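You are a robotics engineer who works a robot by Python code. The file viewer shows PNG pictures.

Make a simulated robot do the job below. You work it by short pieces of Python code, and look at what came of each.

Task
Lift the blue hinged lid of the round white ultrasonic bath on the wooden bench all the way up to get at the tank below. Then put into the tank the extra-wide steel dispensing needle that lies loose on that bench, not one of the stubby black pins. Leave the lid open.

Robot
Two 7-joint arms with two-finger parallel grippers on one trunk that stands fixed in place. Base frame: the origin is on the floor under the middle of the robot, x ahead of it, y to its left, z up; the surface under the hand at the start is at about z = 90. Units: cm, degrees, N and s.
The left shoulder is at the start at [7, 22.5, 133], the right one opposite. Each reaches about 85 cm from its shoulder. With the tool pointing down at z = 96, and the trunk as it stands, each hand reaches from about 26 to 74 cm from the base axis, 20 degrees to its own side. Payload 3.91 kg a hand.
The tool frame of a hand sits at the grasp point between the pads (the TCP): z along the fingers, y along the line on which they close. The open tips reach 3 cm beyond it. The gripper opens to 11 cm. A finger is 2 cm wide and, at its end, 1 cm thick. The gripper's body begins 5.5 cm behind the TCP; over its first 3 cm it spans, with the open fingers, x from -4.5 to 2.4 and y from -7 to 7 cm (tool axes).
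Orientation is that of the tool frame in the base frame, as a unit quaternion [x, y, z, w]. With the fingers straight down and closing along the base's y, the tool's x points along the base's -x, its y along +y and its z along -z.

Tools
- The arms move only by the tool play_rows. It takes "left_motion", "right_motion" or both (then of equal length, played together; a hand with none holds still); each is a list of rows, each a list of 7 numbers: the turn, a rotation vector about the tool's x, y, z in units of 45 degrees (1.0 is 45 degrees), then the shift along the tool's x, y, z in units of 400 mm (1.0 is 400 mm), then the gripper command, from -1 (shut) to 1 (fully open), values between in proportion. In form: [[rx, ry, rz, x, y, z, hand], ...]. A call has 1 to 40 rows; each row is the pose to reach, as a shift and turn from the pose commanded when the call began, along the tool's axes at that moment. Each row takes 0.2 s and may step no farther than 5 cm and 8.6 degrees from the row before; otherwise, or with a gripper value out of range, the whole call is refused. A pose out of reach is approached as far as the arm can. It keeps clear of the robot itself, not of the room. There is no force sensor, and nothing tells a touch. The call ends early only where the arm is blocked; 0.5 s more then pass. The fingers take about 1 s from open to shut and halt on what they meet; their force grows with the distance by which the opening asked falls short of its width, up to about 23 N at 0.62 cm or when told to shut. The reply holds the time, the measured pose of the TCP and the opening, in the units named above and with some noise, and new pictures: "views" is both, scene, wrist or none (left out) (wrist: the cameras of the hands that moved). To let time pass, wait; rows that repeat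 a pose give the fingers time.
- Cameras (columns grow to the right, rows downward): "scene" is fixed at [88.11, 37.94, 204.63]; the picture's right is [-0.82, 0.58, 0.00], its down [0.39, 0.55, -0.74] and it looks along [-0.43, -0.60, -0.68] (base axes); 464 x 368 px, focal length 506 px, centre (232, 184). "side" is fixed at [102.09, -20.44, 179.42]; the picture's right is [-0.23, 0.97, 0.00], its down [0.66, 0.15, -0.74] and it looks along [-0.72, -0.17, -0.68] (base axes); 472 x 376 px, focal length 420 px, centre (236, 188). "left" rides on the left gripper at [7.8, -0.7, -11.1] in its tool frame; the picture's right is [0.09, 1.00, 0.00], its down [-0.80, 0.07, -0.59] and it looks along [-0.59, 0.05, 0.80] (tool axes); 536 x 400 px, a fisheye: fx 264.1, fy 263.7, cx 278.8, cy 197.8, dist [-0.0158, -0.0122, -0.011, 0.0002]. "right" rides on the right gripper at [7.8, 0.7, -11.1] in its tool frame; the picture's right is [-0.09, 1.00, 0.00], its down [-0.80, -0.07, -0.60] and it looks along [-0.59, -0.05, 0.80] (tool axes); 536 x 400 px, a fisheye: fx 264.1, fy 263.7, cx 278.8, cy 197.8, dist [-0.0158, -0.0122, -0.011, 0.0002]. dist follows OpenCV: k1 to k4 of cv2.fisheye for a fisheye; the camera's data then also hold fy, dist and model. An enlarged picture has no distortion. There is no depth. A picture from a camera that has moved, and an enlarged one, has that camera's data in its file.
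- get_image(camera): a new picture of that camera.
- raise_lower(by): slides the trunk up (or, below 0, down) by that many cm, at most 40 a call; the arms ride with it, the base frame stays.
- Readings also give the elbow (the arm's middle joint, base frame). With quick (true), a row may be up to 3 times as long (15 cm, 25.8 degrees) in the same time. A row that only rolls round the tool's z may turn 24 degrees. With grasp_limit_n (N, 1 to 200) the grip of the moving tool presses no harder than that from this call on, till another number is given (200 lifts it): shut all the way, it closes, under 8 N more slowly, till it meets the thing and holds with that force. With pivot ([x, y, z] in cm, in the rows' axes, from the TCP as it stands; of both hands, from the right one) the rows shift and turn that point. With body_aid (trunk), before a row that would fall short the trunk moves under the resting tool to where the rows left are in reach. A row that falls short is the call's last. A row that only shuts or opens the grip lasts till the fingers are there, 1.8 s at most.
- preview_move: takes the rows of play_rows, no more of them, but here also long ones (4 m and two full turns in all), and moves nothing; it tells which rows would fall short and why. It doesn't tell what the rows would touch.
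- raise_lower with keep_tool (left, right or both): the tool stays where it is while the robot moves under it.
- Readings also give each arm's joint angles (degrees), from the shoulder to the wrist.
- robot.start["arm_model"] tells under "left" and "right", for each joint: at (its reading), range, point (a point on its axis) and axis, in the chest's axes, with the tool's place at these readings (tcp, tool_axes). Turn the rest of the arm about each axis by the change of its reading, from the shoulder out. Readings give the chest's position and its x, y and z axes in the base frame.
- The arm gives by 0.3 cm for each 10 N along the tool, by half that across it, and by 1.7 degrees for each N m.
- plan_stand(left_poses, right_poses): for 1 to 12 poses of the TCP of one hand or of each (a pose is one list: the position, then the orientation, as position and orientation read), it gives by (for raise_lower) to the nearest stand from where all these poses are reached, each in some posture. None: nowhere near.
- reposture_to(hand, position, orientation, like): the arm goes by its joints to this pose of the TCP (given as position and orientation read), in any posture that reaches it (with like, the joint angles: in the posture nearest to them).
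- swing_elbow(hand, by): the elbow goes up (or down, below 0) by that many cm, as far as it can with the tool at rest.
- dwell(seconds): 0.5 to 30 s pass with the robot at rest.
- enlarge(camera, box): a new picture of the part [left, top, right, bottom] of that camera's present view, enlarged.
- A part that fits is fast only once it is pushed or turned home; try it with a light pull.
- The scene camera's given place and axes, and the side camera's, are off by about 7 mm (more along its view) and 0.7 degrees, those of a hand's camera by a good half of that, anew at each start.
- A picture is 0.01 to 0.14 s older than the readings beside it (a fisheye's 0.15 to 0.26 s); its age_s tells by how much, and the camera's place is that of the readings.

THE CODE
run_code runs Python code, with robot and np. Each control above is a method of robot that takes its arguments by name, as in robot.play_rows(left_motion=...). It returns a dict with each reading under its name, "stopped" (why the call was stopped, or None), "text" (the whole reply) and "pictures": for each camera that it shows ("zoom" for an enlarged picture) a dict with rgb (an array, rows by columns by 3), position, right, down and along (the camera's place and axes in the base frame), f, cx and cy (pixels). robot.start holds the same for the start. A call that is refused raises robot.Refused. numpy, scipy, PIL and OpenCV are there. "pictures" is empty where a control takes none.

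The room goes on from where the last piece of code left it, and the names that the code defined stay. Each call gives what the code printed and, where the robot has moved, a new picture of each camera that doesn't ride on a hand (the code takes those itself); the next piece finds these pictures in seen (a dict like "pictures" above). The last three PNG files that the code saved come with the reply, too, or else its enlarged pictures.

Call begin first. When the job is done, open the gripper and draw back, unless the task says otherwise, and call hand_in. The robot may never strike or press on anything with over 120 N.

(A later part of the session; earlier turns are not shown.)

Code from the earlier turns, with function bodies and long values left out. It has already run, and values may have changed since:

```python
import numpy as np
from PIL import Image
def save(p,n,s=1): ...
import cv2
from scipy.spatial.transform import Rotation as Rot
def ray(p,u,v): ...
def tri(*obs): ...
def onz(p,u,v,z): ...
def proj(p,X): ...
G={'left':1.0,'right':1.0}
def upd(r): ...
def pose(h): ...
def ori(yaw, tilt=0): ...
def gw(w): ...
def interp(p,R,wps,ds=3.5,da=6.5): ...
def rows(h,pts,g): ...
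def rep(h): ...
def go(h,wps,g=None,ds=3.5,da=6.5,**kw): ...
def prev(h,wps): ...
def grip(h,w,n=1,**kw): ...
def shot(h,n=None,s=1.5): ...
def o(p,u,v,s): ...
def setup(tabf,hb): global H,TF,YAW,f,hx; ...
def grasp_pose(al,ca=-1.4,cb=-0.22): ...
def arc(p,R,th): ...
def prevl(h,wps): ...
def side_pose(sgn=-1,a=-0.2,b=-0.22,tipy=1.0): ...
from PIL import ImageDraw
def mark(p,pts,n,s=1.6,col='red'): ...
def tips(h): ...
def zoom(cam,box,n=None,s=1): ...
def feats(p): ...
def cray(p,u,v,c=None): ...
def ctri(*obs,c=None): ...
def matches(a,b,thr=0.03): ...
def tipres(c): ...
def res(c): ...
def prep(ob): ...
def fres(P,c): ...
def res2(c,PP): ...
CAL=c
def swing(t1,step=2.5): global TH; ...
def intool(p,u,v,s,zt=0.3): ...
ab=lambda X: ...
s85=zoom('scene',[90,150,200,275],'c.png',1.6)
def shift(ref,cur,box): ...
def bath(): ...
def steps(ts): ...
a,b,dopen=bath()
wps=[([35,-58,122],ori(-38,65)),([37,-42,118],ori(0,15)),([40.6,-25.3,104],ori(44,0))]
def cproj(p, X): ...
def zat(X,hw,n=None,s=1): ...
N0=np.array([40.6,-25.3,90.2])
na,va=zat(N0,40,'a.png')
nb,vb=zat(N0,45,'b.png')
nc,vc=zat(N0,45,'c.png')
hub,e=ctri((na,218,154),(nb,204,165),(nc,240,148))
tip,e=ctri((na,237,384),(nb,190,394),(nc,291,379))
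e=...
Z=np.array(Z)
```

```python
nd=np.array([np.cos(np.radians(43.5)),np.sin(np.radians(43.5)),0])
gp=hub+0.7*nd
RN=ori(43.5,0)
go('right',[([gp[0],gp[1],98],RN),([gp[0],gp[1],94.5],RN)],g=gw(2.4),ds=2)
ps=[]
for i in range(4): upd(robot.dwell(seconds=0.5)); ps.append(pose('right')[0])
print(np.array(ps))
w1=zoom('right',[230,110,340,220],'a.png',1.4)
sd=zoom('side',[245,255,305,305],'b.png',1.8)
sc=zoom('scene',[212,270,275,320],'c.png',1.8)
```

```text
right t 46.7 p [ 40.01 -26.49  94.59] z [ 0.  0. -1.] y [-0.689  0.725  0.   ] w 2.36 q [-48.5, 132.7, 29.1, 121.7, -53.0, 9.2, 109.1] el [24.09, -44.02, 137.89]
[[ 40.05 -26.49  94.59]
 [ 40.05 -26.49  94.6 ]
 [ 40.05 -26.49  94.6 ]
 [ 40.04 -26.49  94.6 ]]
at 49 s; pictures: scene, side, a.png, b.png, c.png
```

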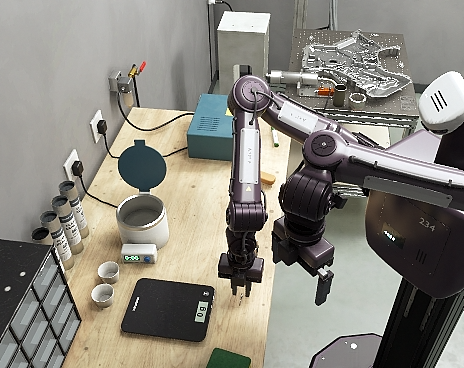

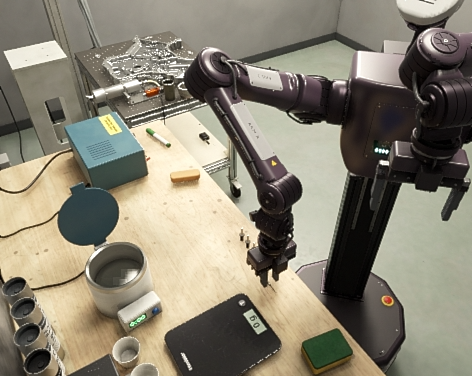

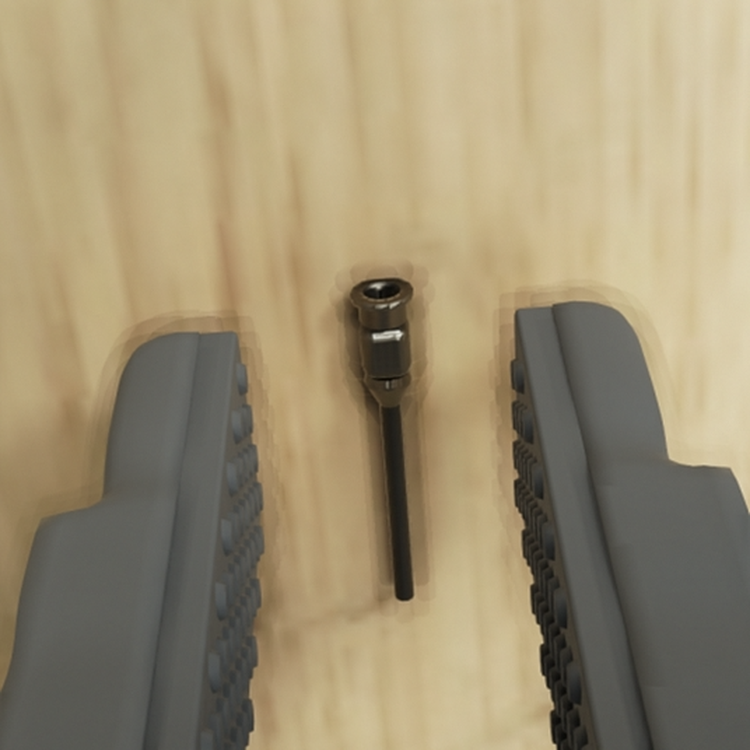

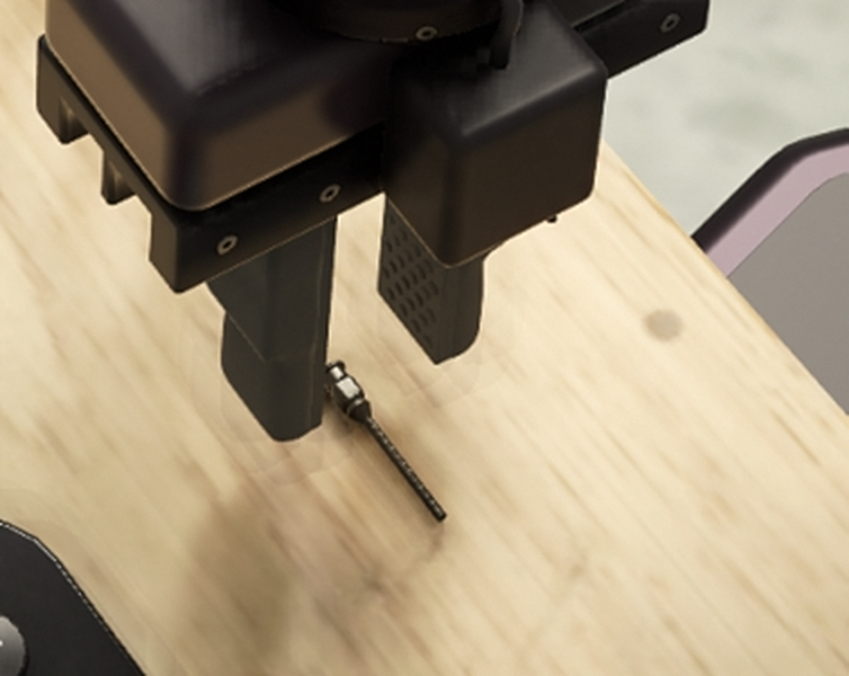

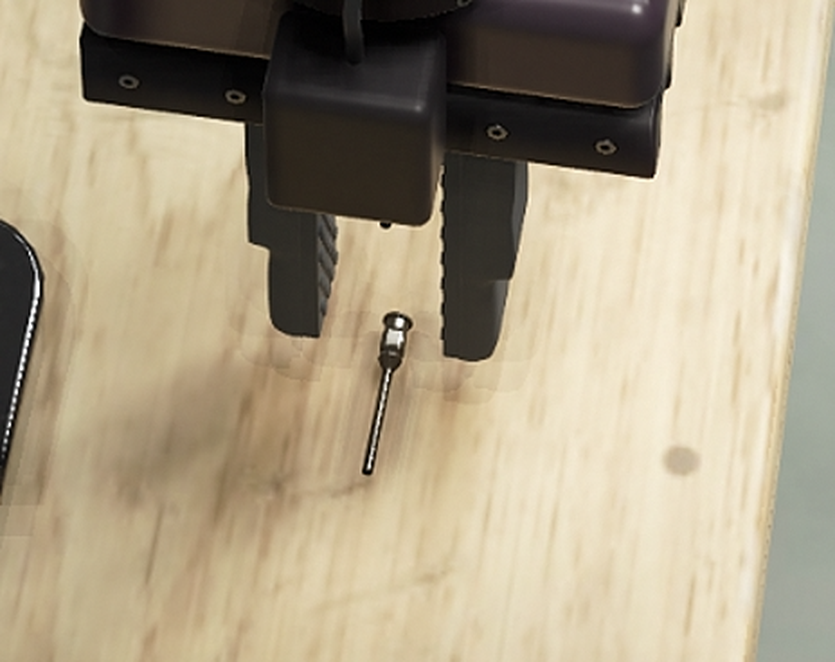

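```python
A1=tri(o(sd,321,425,1.8),o(sc,319,337,1.8)); A2=tri(o(sd,436,364,1.8),o(sc,444,356,1.8))
Nt=tri(o(sd,442,517,1.8),o(sc,367,472,1.8)); Nh=tri(o(sd,348,388,1.8),o(sc,394,339,1.8))
print(A1,A2,Nt,Nh)
mid=(A1[0]+A2[0])/2
print('rel tip',RN.inv().apply(Nt[0]-mid),'rel hub',RN.inv().apply(Nh[0]-mid))
print(ctri((na,218,154),(nb,204,165),(nc,240,148),o(w1,381,291,1.4))[0],ctri((na,237,384),(nb,190,394),(nc,291,379),o(w1,404,597,1.4))[0])
print(ctri((na,237,384),o(w1,404,597,1.4))[0])
```

```text
(array([ 40.95, -26.75,  90.2 ]), [0.32, 0.32]) (array([ 39.16, -24.89,  90.23]), [0.31, 0.31]) (array([ 41.5 , -24.3 ,  88.86]), [0.31, 0.31]) (array([ 39.23, -26.47,  89.04]), [0.31, 0.31])
rel tip [-2.09446492  0.10789668  1.355     ] rel hub [1.04586433 0.09639918 1.175     ]
[ 39.63704977 -27.01549697  89.51751851] [ 42.35112157 -24.45318062  89.66673481]
[ 42.10782943 -24.74605993  90.40041536]
at 49 s; pictures: none, as the robot has not moved
```

```python
def rel(h,d,n=1,g=None,**kw):
    if g is not None: G[h]=g
    p,R=pose(h); dt=R.inv().apply(d)/40
    r=upd(robot.play_rows(**{h+'_motion':[[0,0,0]+list(map(float,dt*(i+1)/n))+[G[h]] for i in range(n)]},**kw))
    if r['stopped']: print('STOPPED',r['stopped'])
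    rep(h); return r
rel('right',np.array([0,0,-1.33])+RN.apply([0,0.07,0]),n=4,g=gw(1.8))
upd(robot.dwell(seconds=0.5)); rep('right')
w2=zoom('right',[230,110,340,220],'a.png',1.4)
sd=zoom('side',[245,255,305,305],'b.png',1.8)
sc=zoom('scene',[212,270,275,320],'c.png',1.8)
```

```text
right t 50.1 p [ 40.21 -26.52  93.36] z [-0.003  0.003 -1.   ] y [-0.689  0.724  0.004] w 1.97 q [-50.8, 133.3, 28.8, 120.5, -51.6, 8.2, 108.8] el [24.35, -43.41, 137.03]
right t 50.6 p [ 40.17 -26.5   93.38] z [ 0.003 -0.001 -1.   ] y [-0.689  0.725 -0.003] w 2.26 q [-50.7, 133.3, 28.8, 120.9, -51.6, 7.6, 109.1] el [24.35, -43.41, 137.03]
at 51 s; pictures: scene, side, a.png, b.png, c.png
```

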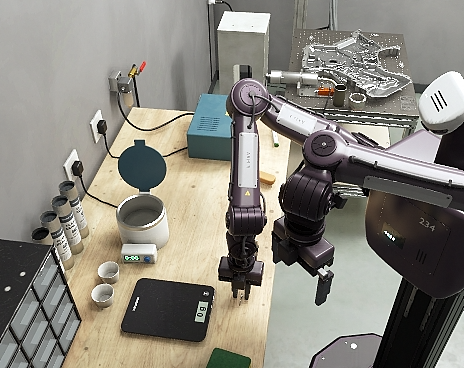

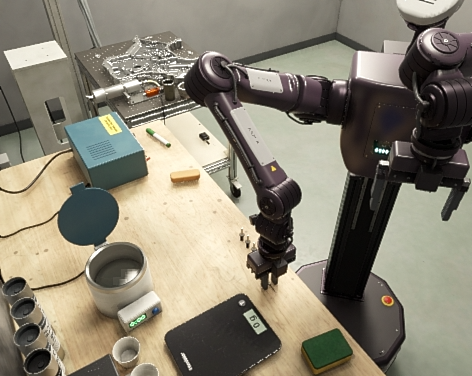

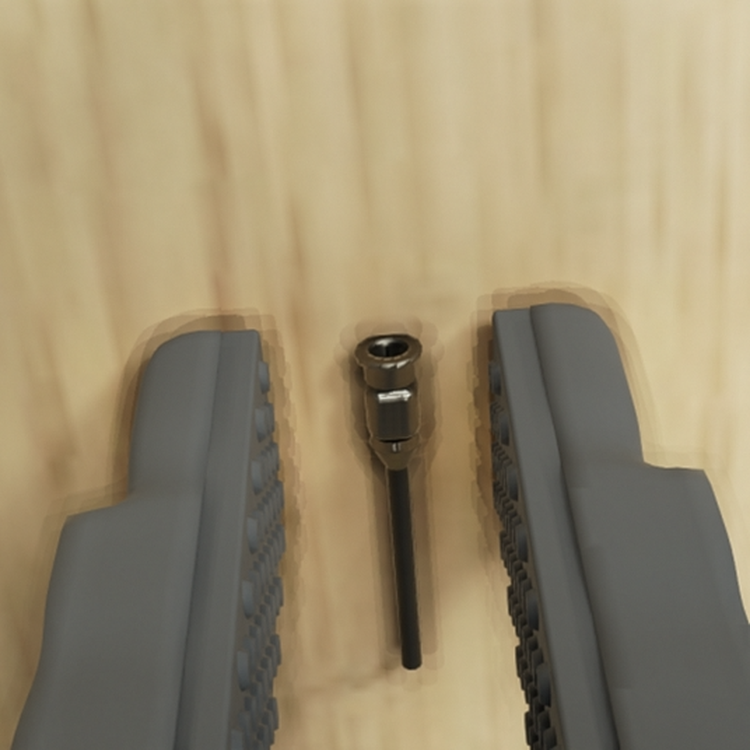

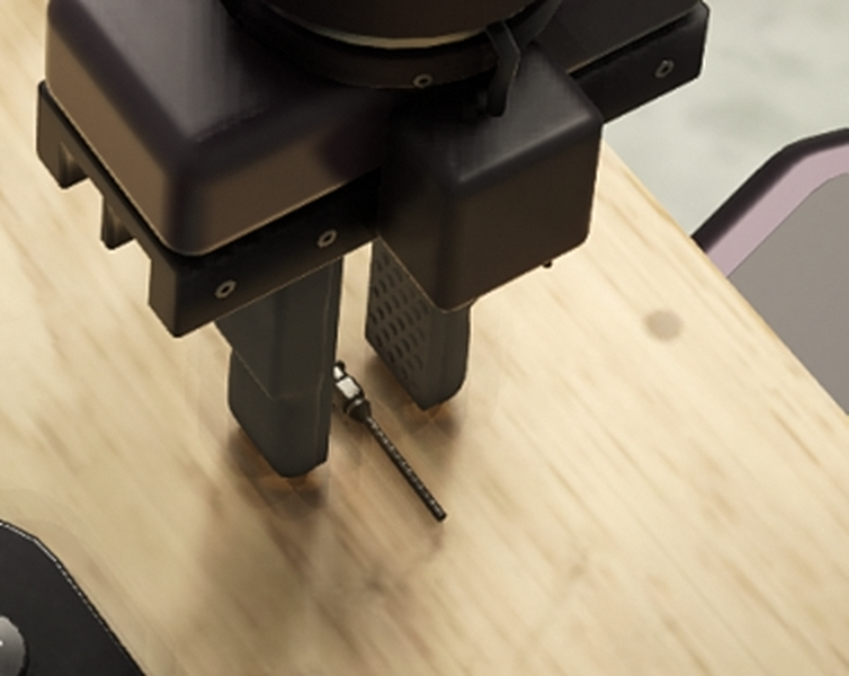

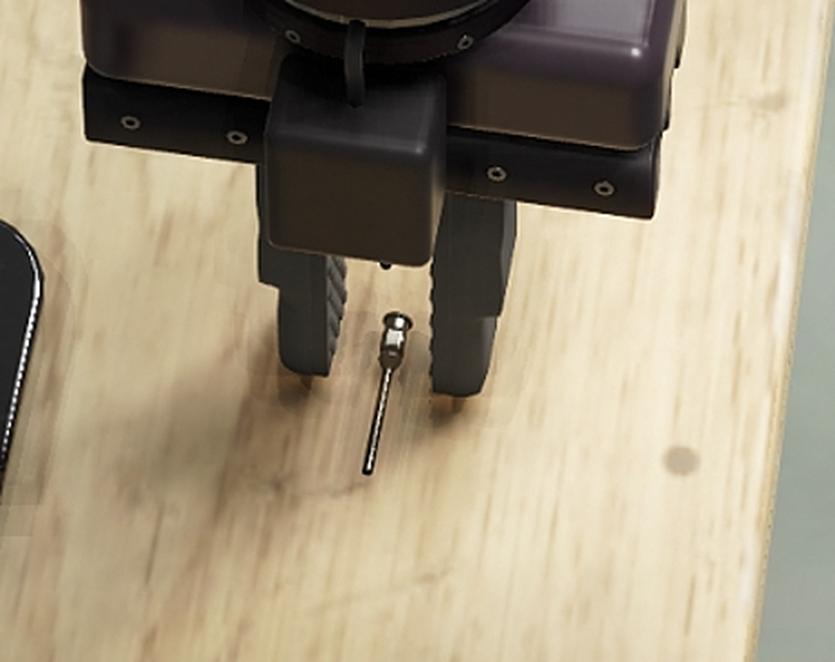

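```python
rel('right',np.array([0,0,-0.17]),n=2)
sd=zoom('side',[245,255,305,305]); sc=zoom('scene',[212,270,275,320])
grip('right',0,grasp_limit_n=10)
upd(robot.dwell(seconds=0.5)); rep('right')
w3=zoom('right',[230,110,340,220],'a.png',1.4)
zoom('side',[245,255,305,305],'b.png',1.5);
```

```text
right t 51.9 p [ 40.2  -26.55  93.07] z [-0.004  0.005 -1.   ] y [-0.689  0.724  0.006] w 1.72 q [-51.0, 133.2, 28.7, 120.5, -51.4, 7.9, 108.7] el [24.77, -43.58, 136.95]
right t 53.7 p [ 40.19 -26.52  93.11] z [-0.002  0.006 -1.   ] y [-0.689  0.724  0.006] w 0.49 q [-50.9, 133.2, 28.7, 120.6, -51.4, 7.9, 108.7] el [24.77, -43.58, 136.95]
right t 54.2 p [ 40.19 -26.53  93.12] z [-0.002  0.006 -1.   ] y [-0.689  0.724  0.006] w 0.5 q [-50.9, 133.2, 28.7, 120.6, -51.4, 7.9, 108.7] el [24.77, -43.58, 136.95]
at 54 s; pictures: scene, side, a.png, b.png
```

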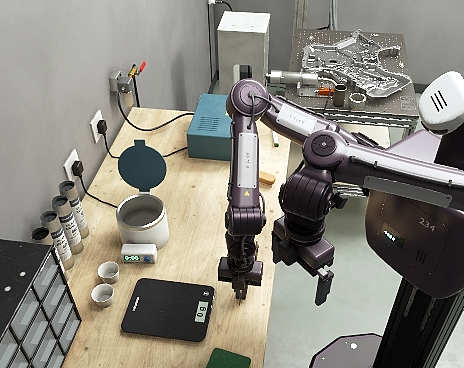

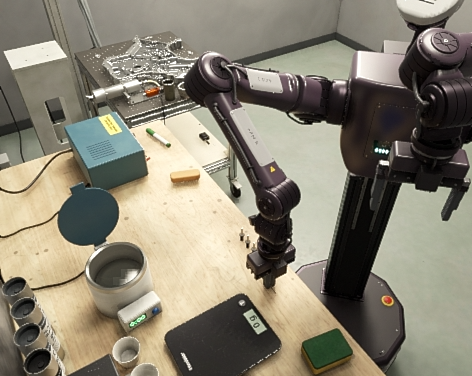

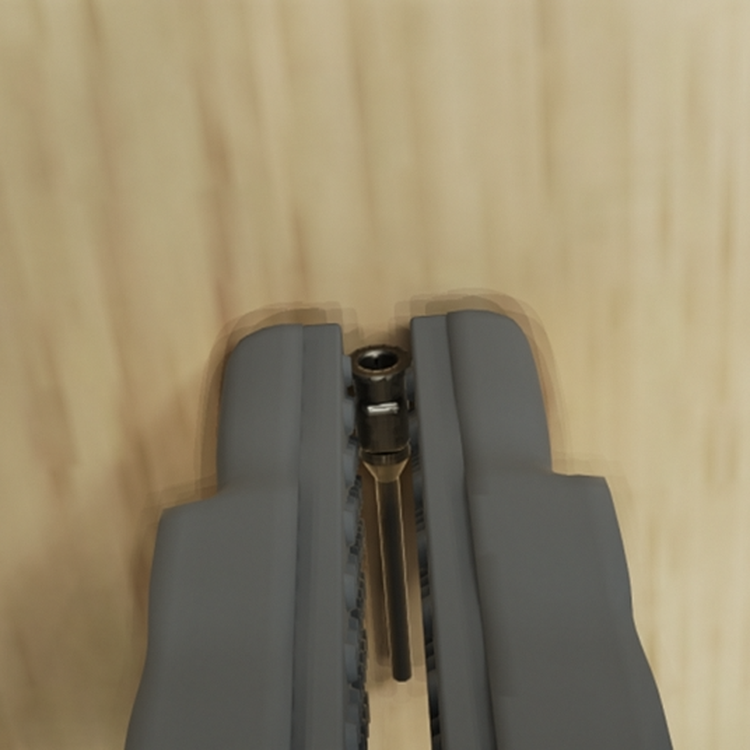

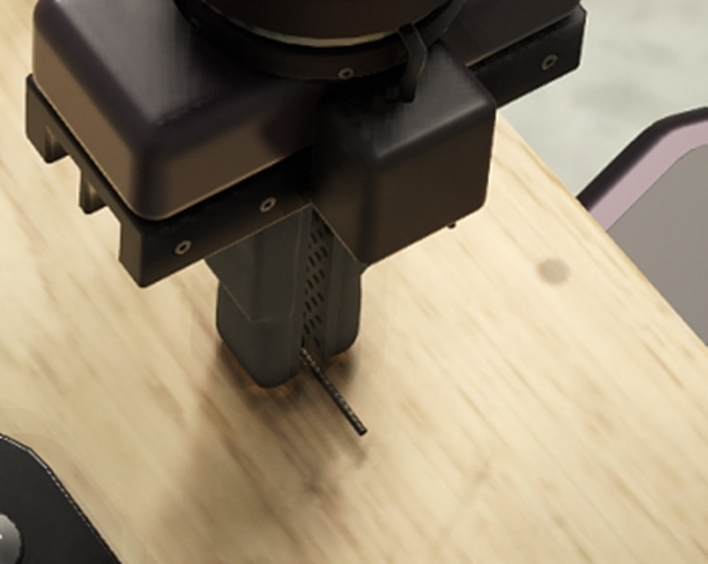

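```python
rel('right',np.array([0,0,3.0]),n=6)
w4=zoom('right',[230,110,340,220],'a.png',1.2)
zoom('side',[245,250,305,300],'b.png',1.5);
# tank rim from the fixed views
C=(TF-8.6*f); print(C)
print(tri(o(dopen,321,303,1.6),o(s85,350,286,1.6)))
```

```text
right t 55.9 p [ 40.26 -26.54  96.1 ] z [-0.002  0.006 -1.   ] y [-0.689  0.724  0.006] w 0.5 q [-45.8, 132.2, 29.4, 122.3, -54.6, 11.5, 109.0] el [23.54, -44.04, 138.29]
[ 50.49760214 -61.21515219 101.6       ]
(array([ 50.11, -61.45,  99.73]), [0.06, 0.06])
at 56 s; pictures: scene, side, a.png, b.png
```

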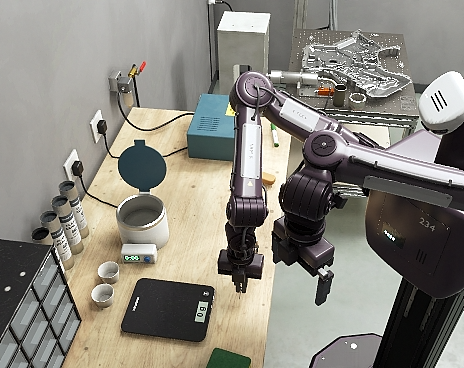

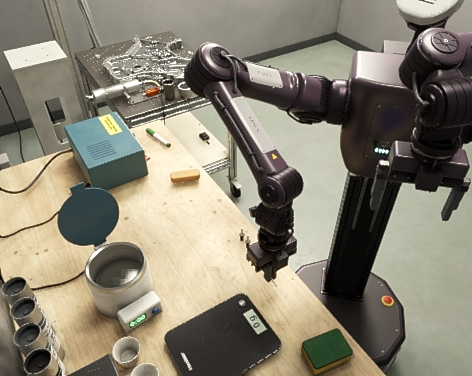

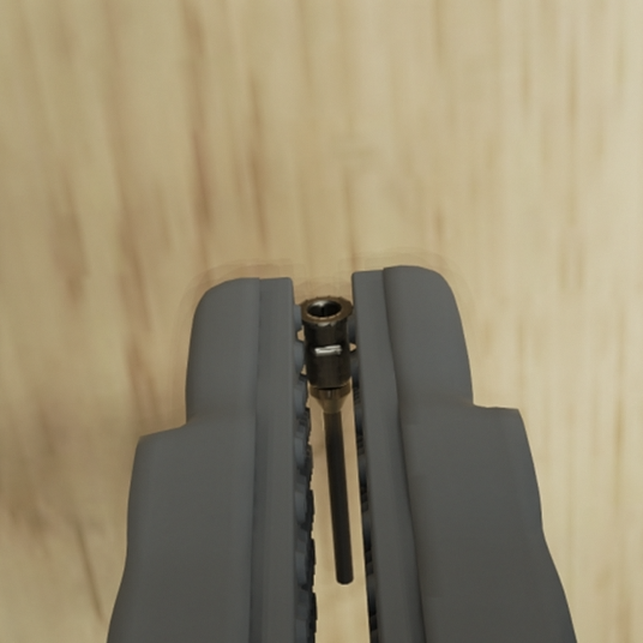

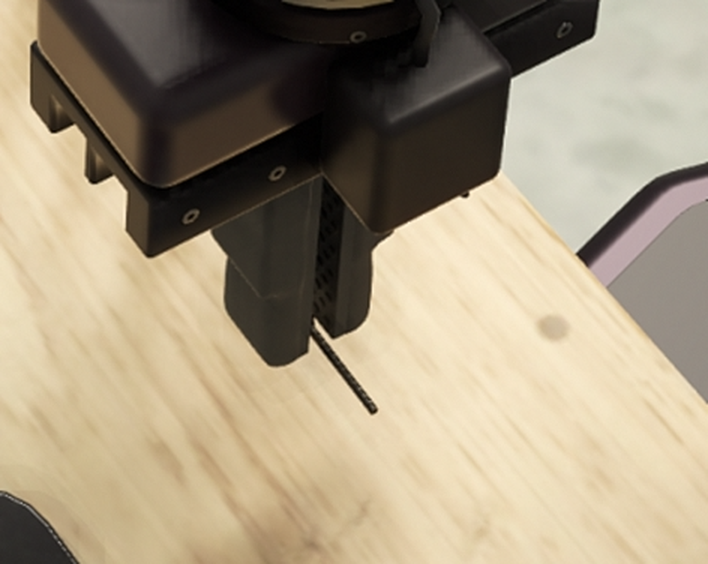

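```python
RT=ori(8,0)
PT=C+1.0*f-0.6*np.array([np.cos(np.radians(8)),np.sin(np.radians(8)),0]); print(PT)
wps=[([40.3,-26.5,108],RN),([49,-48,112],ori(15,0)),([PT[0],PT[1],112],RT)]
prev('right',wps+[([PT[0],PT[1],98.5],RT)])
go('right',wps,ds=2.5,da=5)
t1=shot('right','a.png')
zoom('side',[50,150,220,340],'b.png',1.6);
```

```text
[ 50.52232477 -60.51317323 101.6       ]
every row is in reach
right t 60.5 p [ 50.56 -60.44 112.12] z [ 0.004  0.    -1.   ] y [-0.138  0.99  -0.   ] w 0.5 q [-45.9, 138.7, 4.9, 50.4, -69.5, 56.3, 77.2] el [24.64, -42.07, 139.1]
at 60 s; pictures: scene, side, a.png, b.png
```

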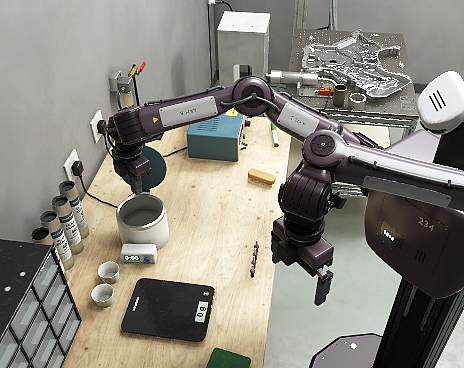

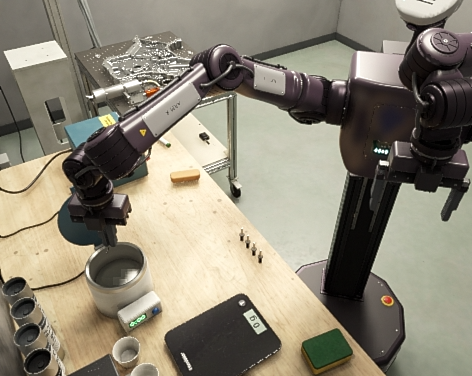

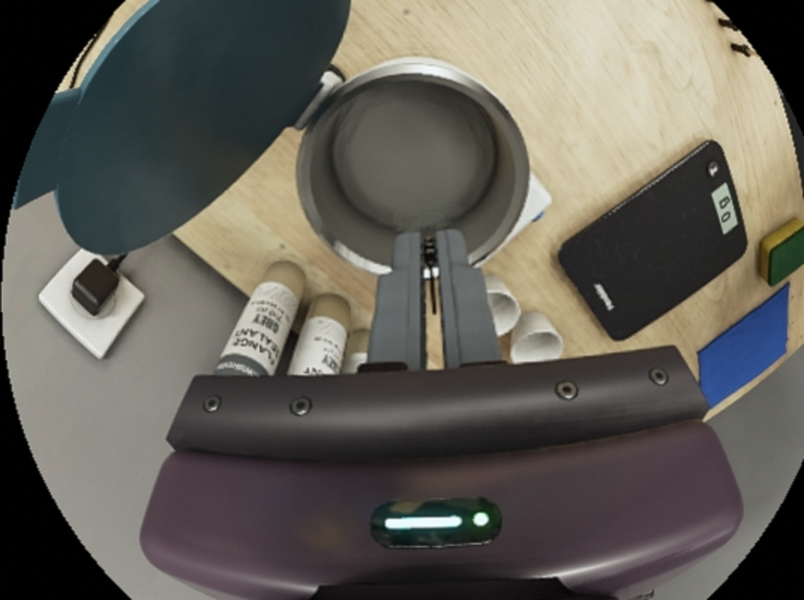

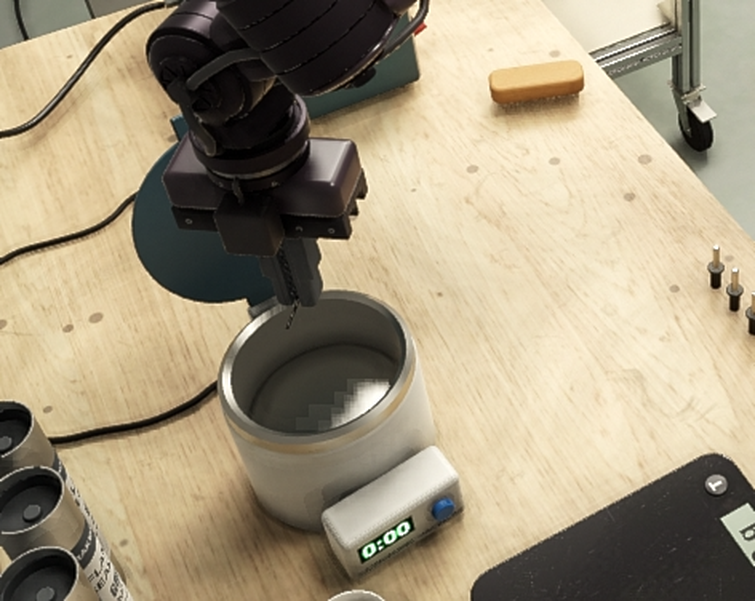

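```python
zt=zoom('right',[185,25,365,205])
def circles(p,specs,n,s=1.6,off=np.zeros(3),hand=True):
    im=Image.fromarray(p['rgb']); im=im.resize((int(im.width*s),int(im.height*s)),Image.LANCZOS); d=ImageDraw.Draw(im)
    for r_,z_,col in specs:
        for a in np.arange(0,360,10):
            X=np.array([C[0]+r_*np.cos(np.radians(a)),C[1]+r_*np.sin(np.radians(a)),z_])+off
            u,v=((cproj if hand else proj)(p,X)+.5)*s-.5; d.ellipse([u-1.3,v-1.3,u+1.3,v+1.3],fill=col)
    im.save(n)
sp=[(6.1,101.1,'red'),(6.1,96,'yellow'),(6.1,94,'cyan'),(6.1,92,'magenta')]
circles(zt,sp,'a.png')
circles(dopen,sp,'b.png',off=np.array([-0.39,-0.23,-1.35]),hand=False)
```

```text
at 60 s; pictures: a.png, b.png
```

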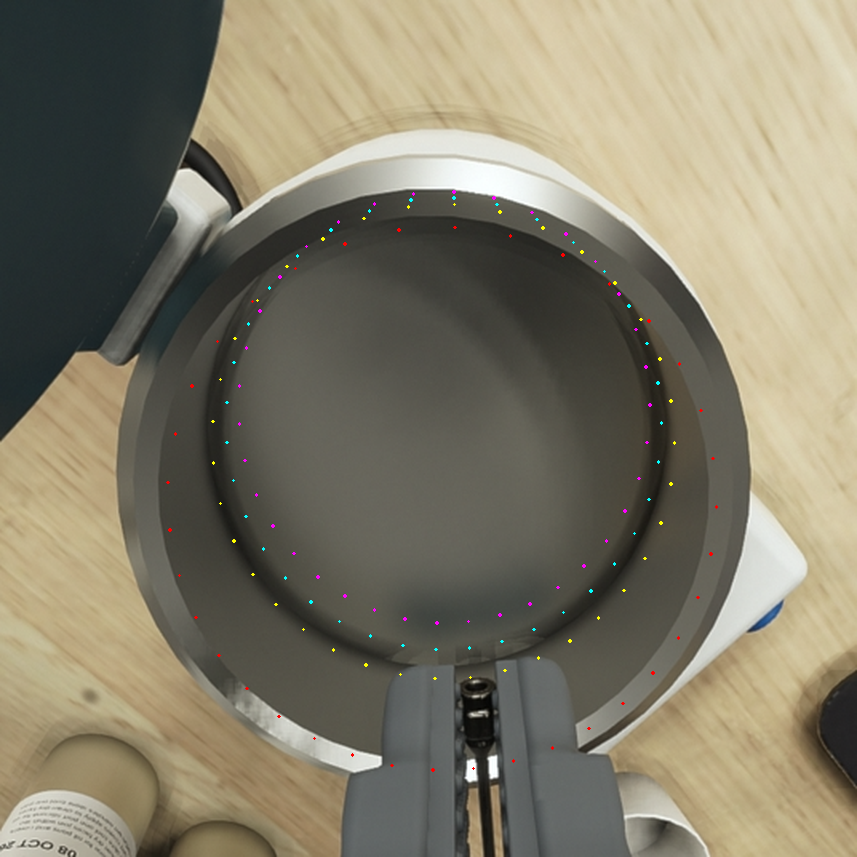

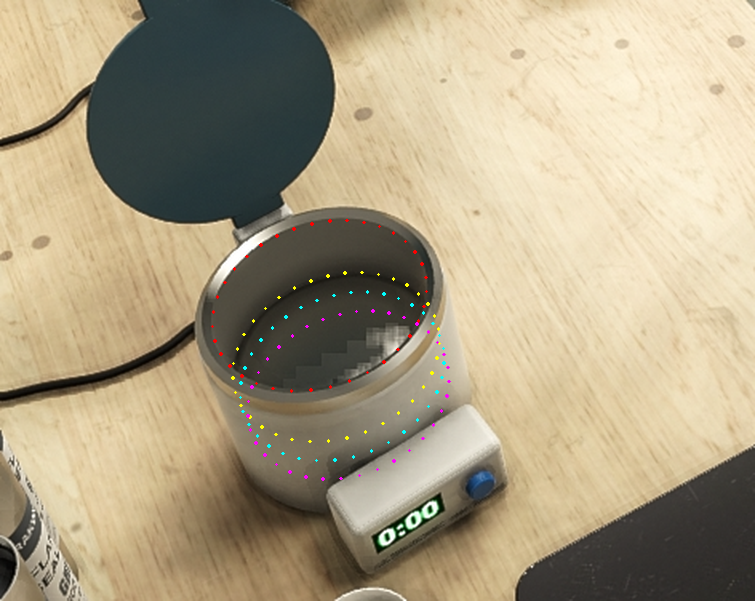

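```python
PT2=PT+0.3*f
go('right',[([PT2[0],PT2[1],104.5],RT)],ds=1.5)
shot('right','a.png')
zoom('scene',[90,130,200,275],'b.png',1.6);
print(bath()[:2])
```

```text
right t 62.2 p [ 50.36 -60.36 104.56] z [ 0.004 -0.002 -1.   ] y [-0.136  0.991 -0.002] w 0.5 q [-50.5, 132.0, 11.7, 56.0, -62.9, 45.9, 83.8] el [24.01, -44.49, 136.72]
((0.06, -0.13, 0.99), (-9.08, -3.01, 0.79))
at 62 s; pictures: scene, side, a.png, b.png
```

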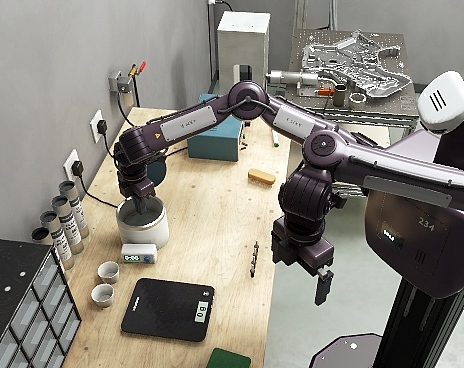

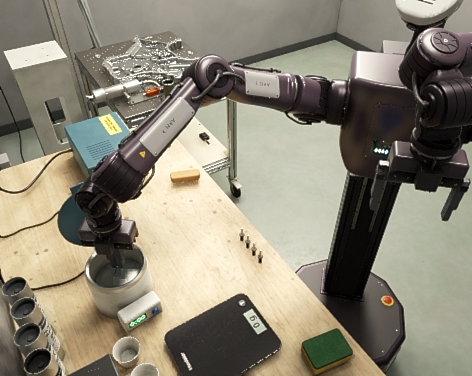

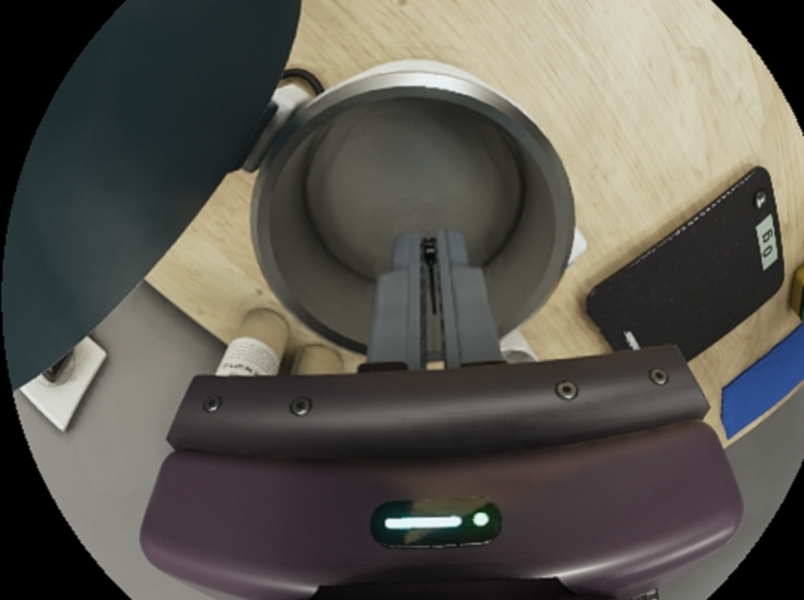

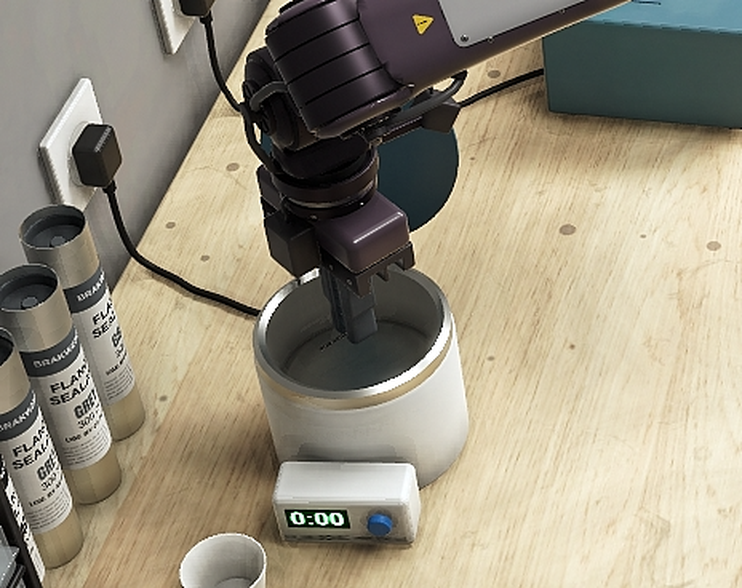

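```python
go('right',[([PT2[0],PT2[1],99.6],RT)],ds=1.0)
shot('right','a.png')
zoom('scene',[90,130,200,275],'b.png',1.6);
zoom('right',[220,100,350,230],'c.png',1.3)
print(bath()[:1])
```

```text
right t 64.2 p [ 50.74 -60.12  99.77] z [ 0.    -0.002 -1.   ] y [-0.144  0.99  -0.002] w 0.5 q [-57.2, 130.5, 14.9, 55.8, -57.6, 43.2, 86.9] el [24.54, -45.16, 134.35]
((0.06, -0.13, 0.99),)
at 64 s; pictures: scene, side, a.png, b.png, c.png
```

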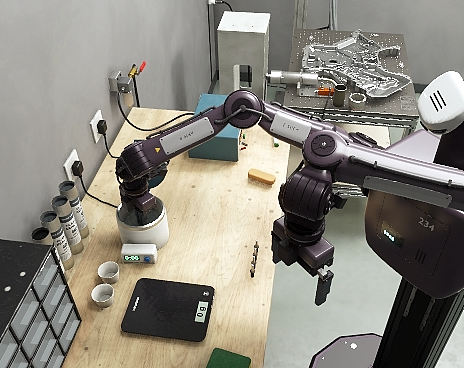

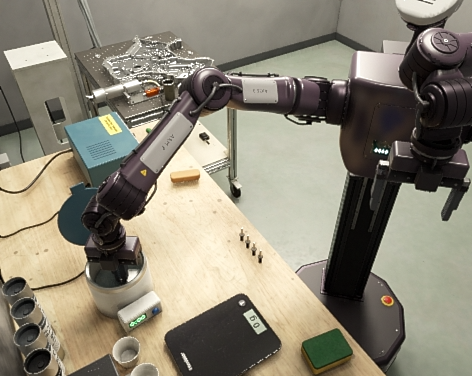

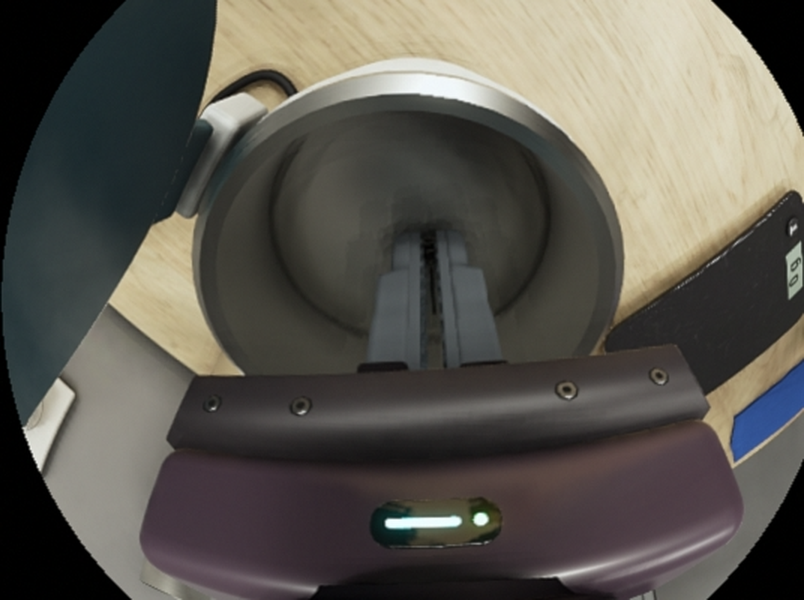

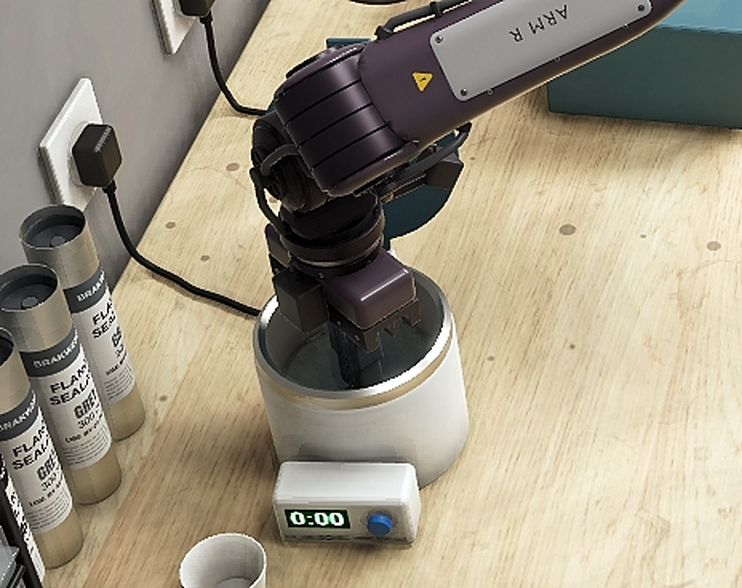

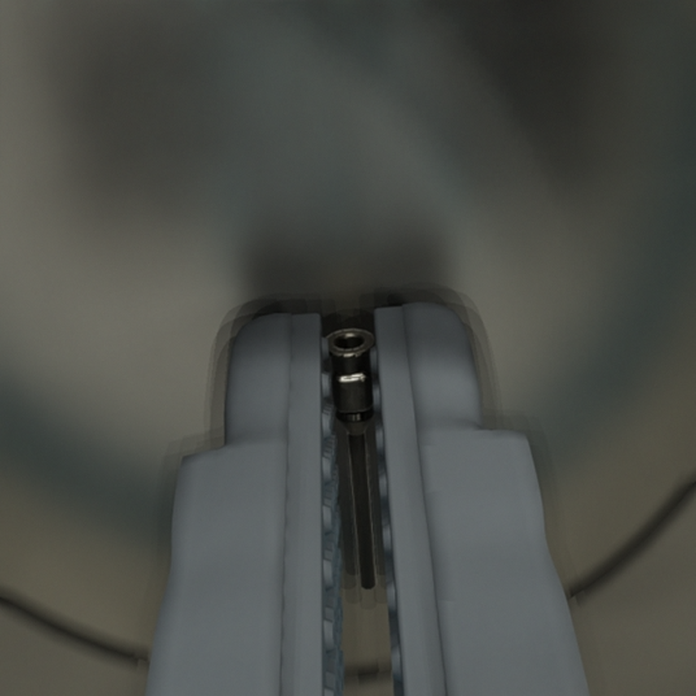

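```python
rel('right',np.array([0,0,-0.5]),n=2)
grip('right',2.2)
upd(robot.dwell(seconds=1))
zoom('right',[220,100,350,230],'a.png',1.3)
p,R=pose('right')
go('right',[([p[0],p[1],104],RT),([p[0],p[1],112],RT)],ds=1.5)
zoom('right',[185,25,365,205],'b.png',1.4);
```

```text
right t 65.0 p [ 50.69 -60.22  99.08] z [-0.002 -0.    -1.   ] y [-0.144  0.99   0.   ] w 0.5 q [-58.0, 130.3, 15.1, 55.6, -57.0, 43.1, 87.1] el [25.09, -44.94, 133.98]
right t 65.8 p [ 50.74 -60.25  99.22] z [-0.004 -0.    -1.   ] y [-0.146  0.989  0.   ] w 2.19 q [-58.2, 130.5, 15.1, 55.4, -57.0, 43.4, 87.1] el [25.06, -44.95, 133.99]
right t 69.4 p [ 50.89 -60.36 111.92] z [-0.004 -0.    -1.   ] y [-0.14  0.99  0.  ] w 2.19 q [-46.8, 139.5, 4.4, 49.8, -68.9, 57.6, 77.7] el [25.0, -41.55, 139.33]
at 69 s; pictures: scene, side, a.png, b.png
```

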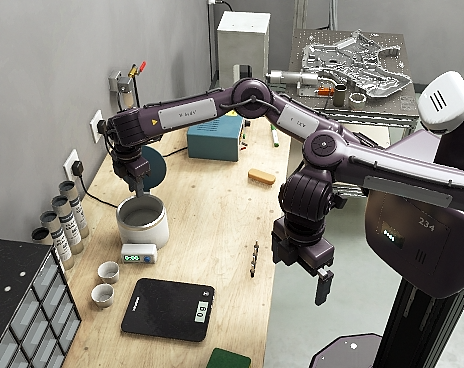

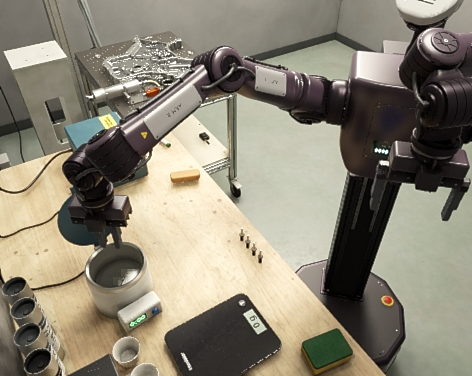

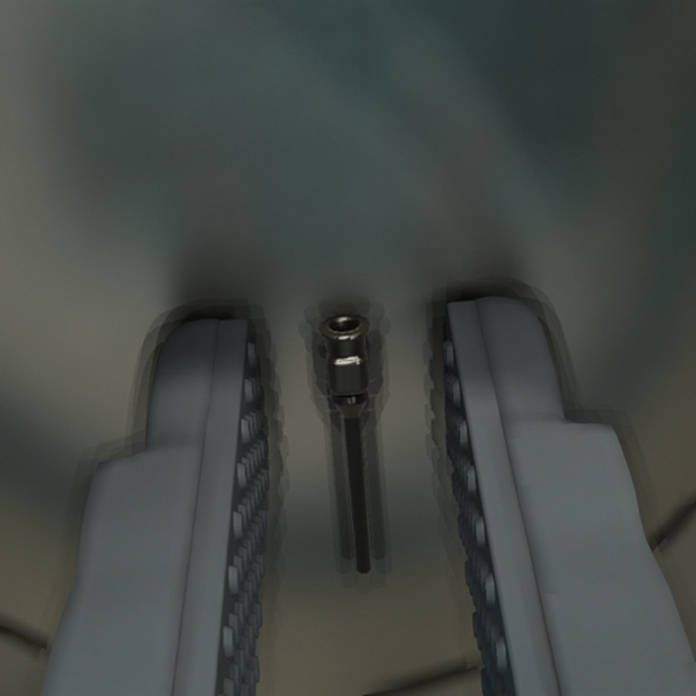

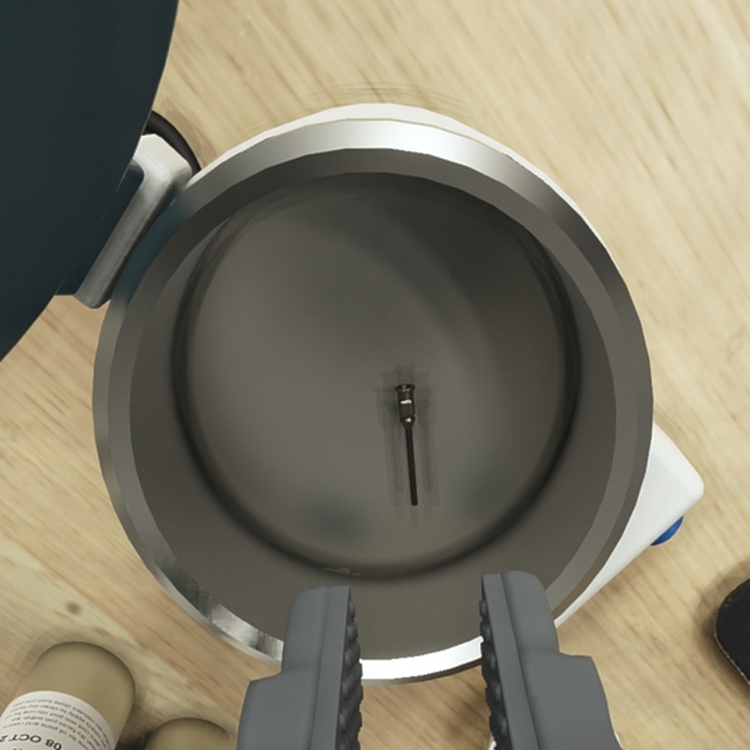

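```python
go('right',[([51,-55,120],RT),([38,-43,126],ori(0,0))])
grip('right',11,grasp_limit_n=200)
upd(robot.dwell(seconds=3))
a,b,d=bath(); print(a,b,'lid',shift(dopen,d,(45,30,130,145)))
save(d,'a.png',1.6)
zoom('side',[220,220,300,300],'b.png')
cur=robot.get_image(camera='scene')['pictures']['scene']['rgb']; st=robot.start['pictures']['scene']['rgb']
Image.fromarray(np.hstack([st[90:,20:300],cur[90:,20:300]])).resize((1120,556),Image.LANCZOS).save('c.png')
```

```text
right t 72.5 p [ 37.85 -42.51 126.09] z [ 0.004 -0.    -1.   ] y [0.004 1.    0.   ] w 2.19 q [4.0, 145.9, 2.2, 101.5, -81.7, 55.7, 105.4] el [7.25, -39.2, 149.84]
right t 74.3 p [ 37.94 -42.6  125.97] z [ 0.006 -0.    -1.   ] y [0.004 1.    0.   ] w 11.01 q [3.9, 145.7, 2.2, 101.4, -81.6, 55.4, 105.5] el [7.17, -39.44, 149.84]
(0.1, -0.09, 0.98) (-8.04, -3.99, 0.75) lid (-0.0, -0.05, 1.0)
at 77 s; pictures: scene, side, a.png, b.png, c.png
```

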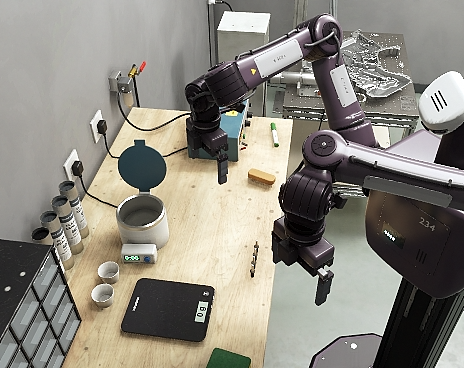

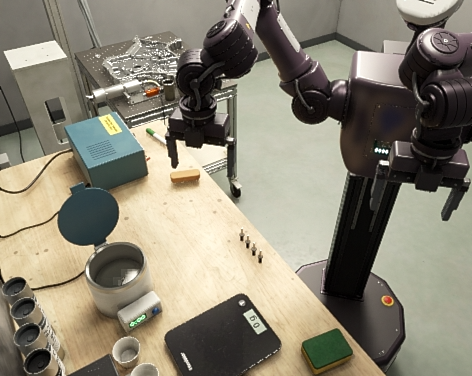

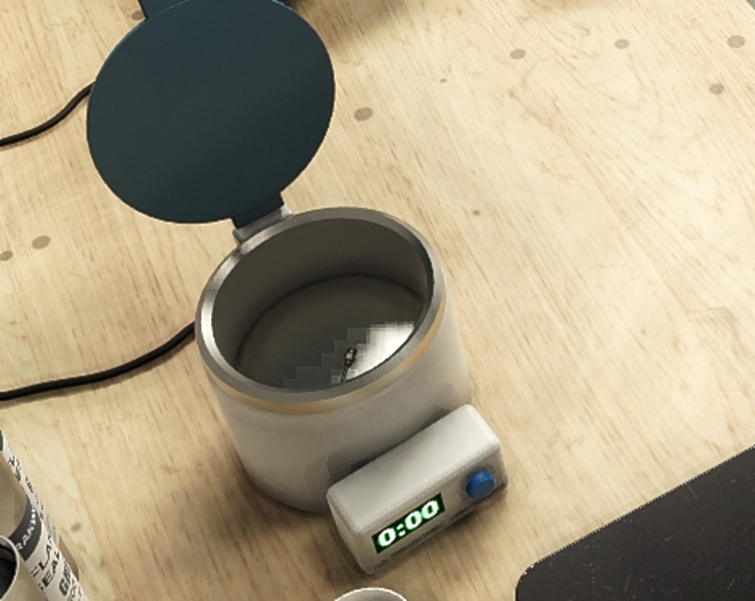

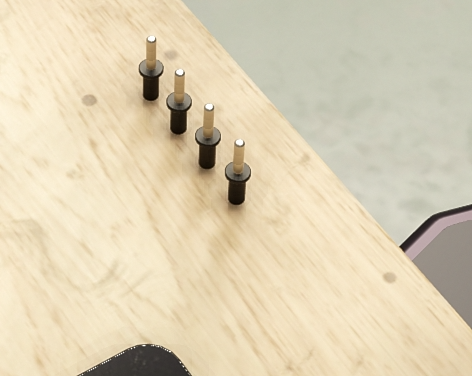

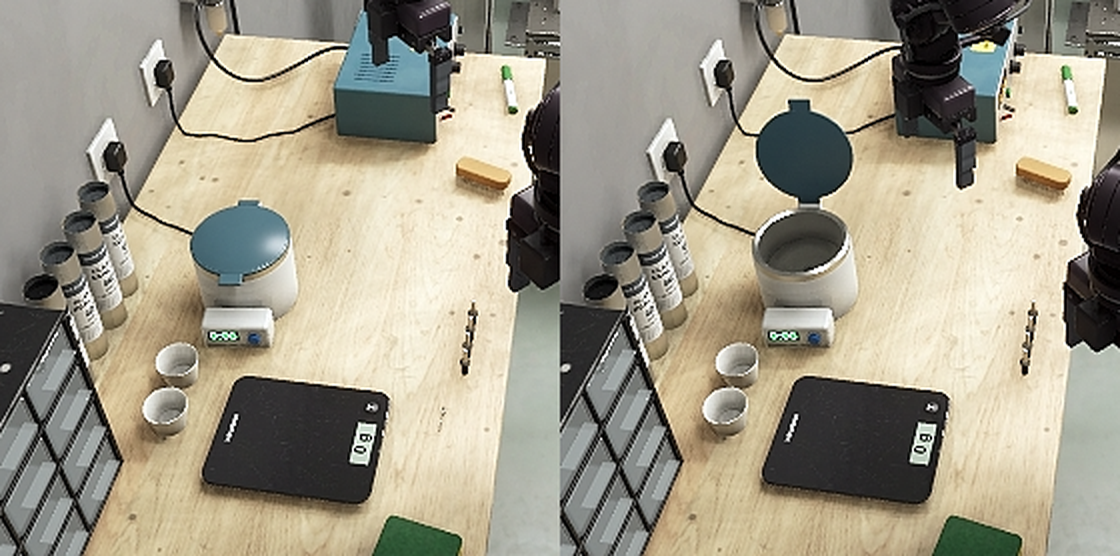

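Request:
hand_in()

```text
Handed in.
```

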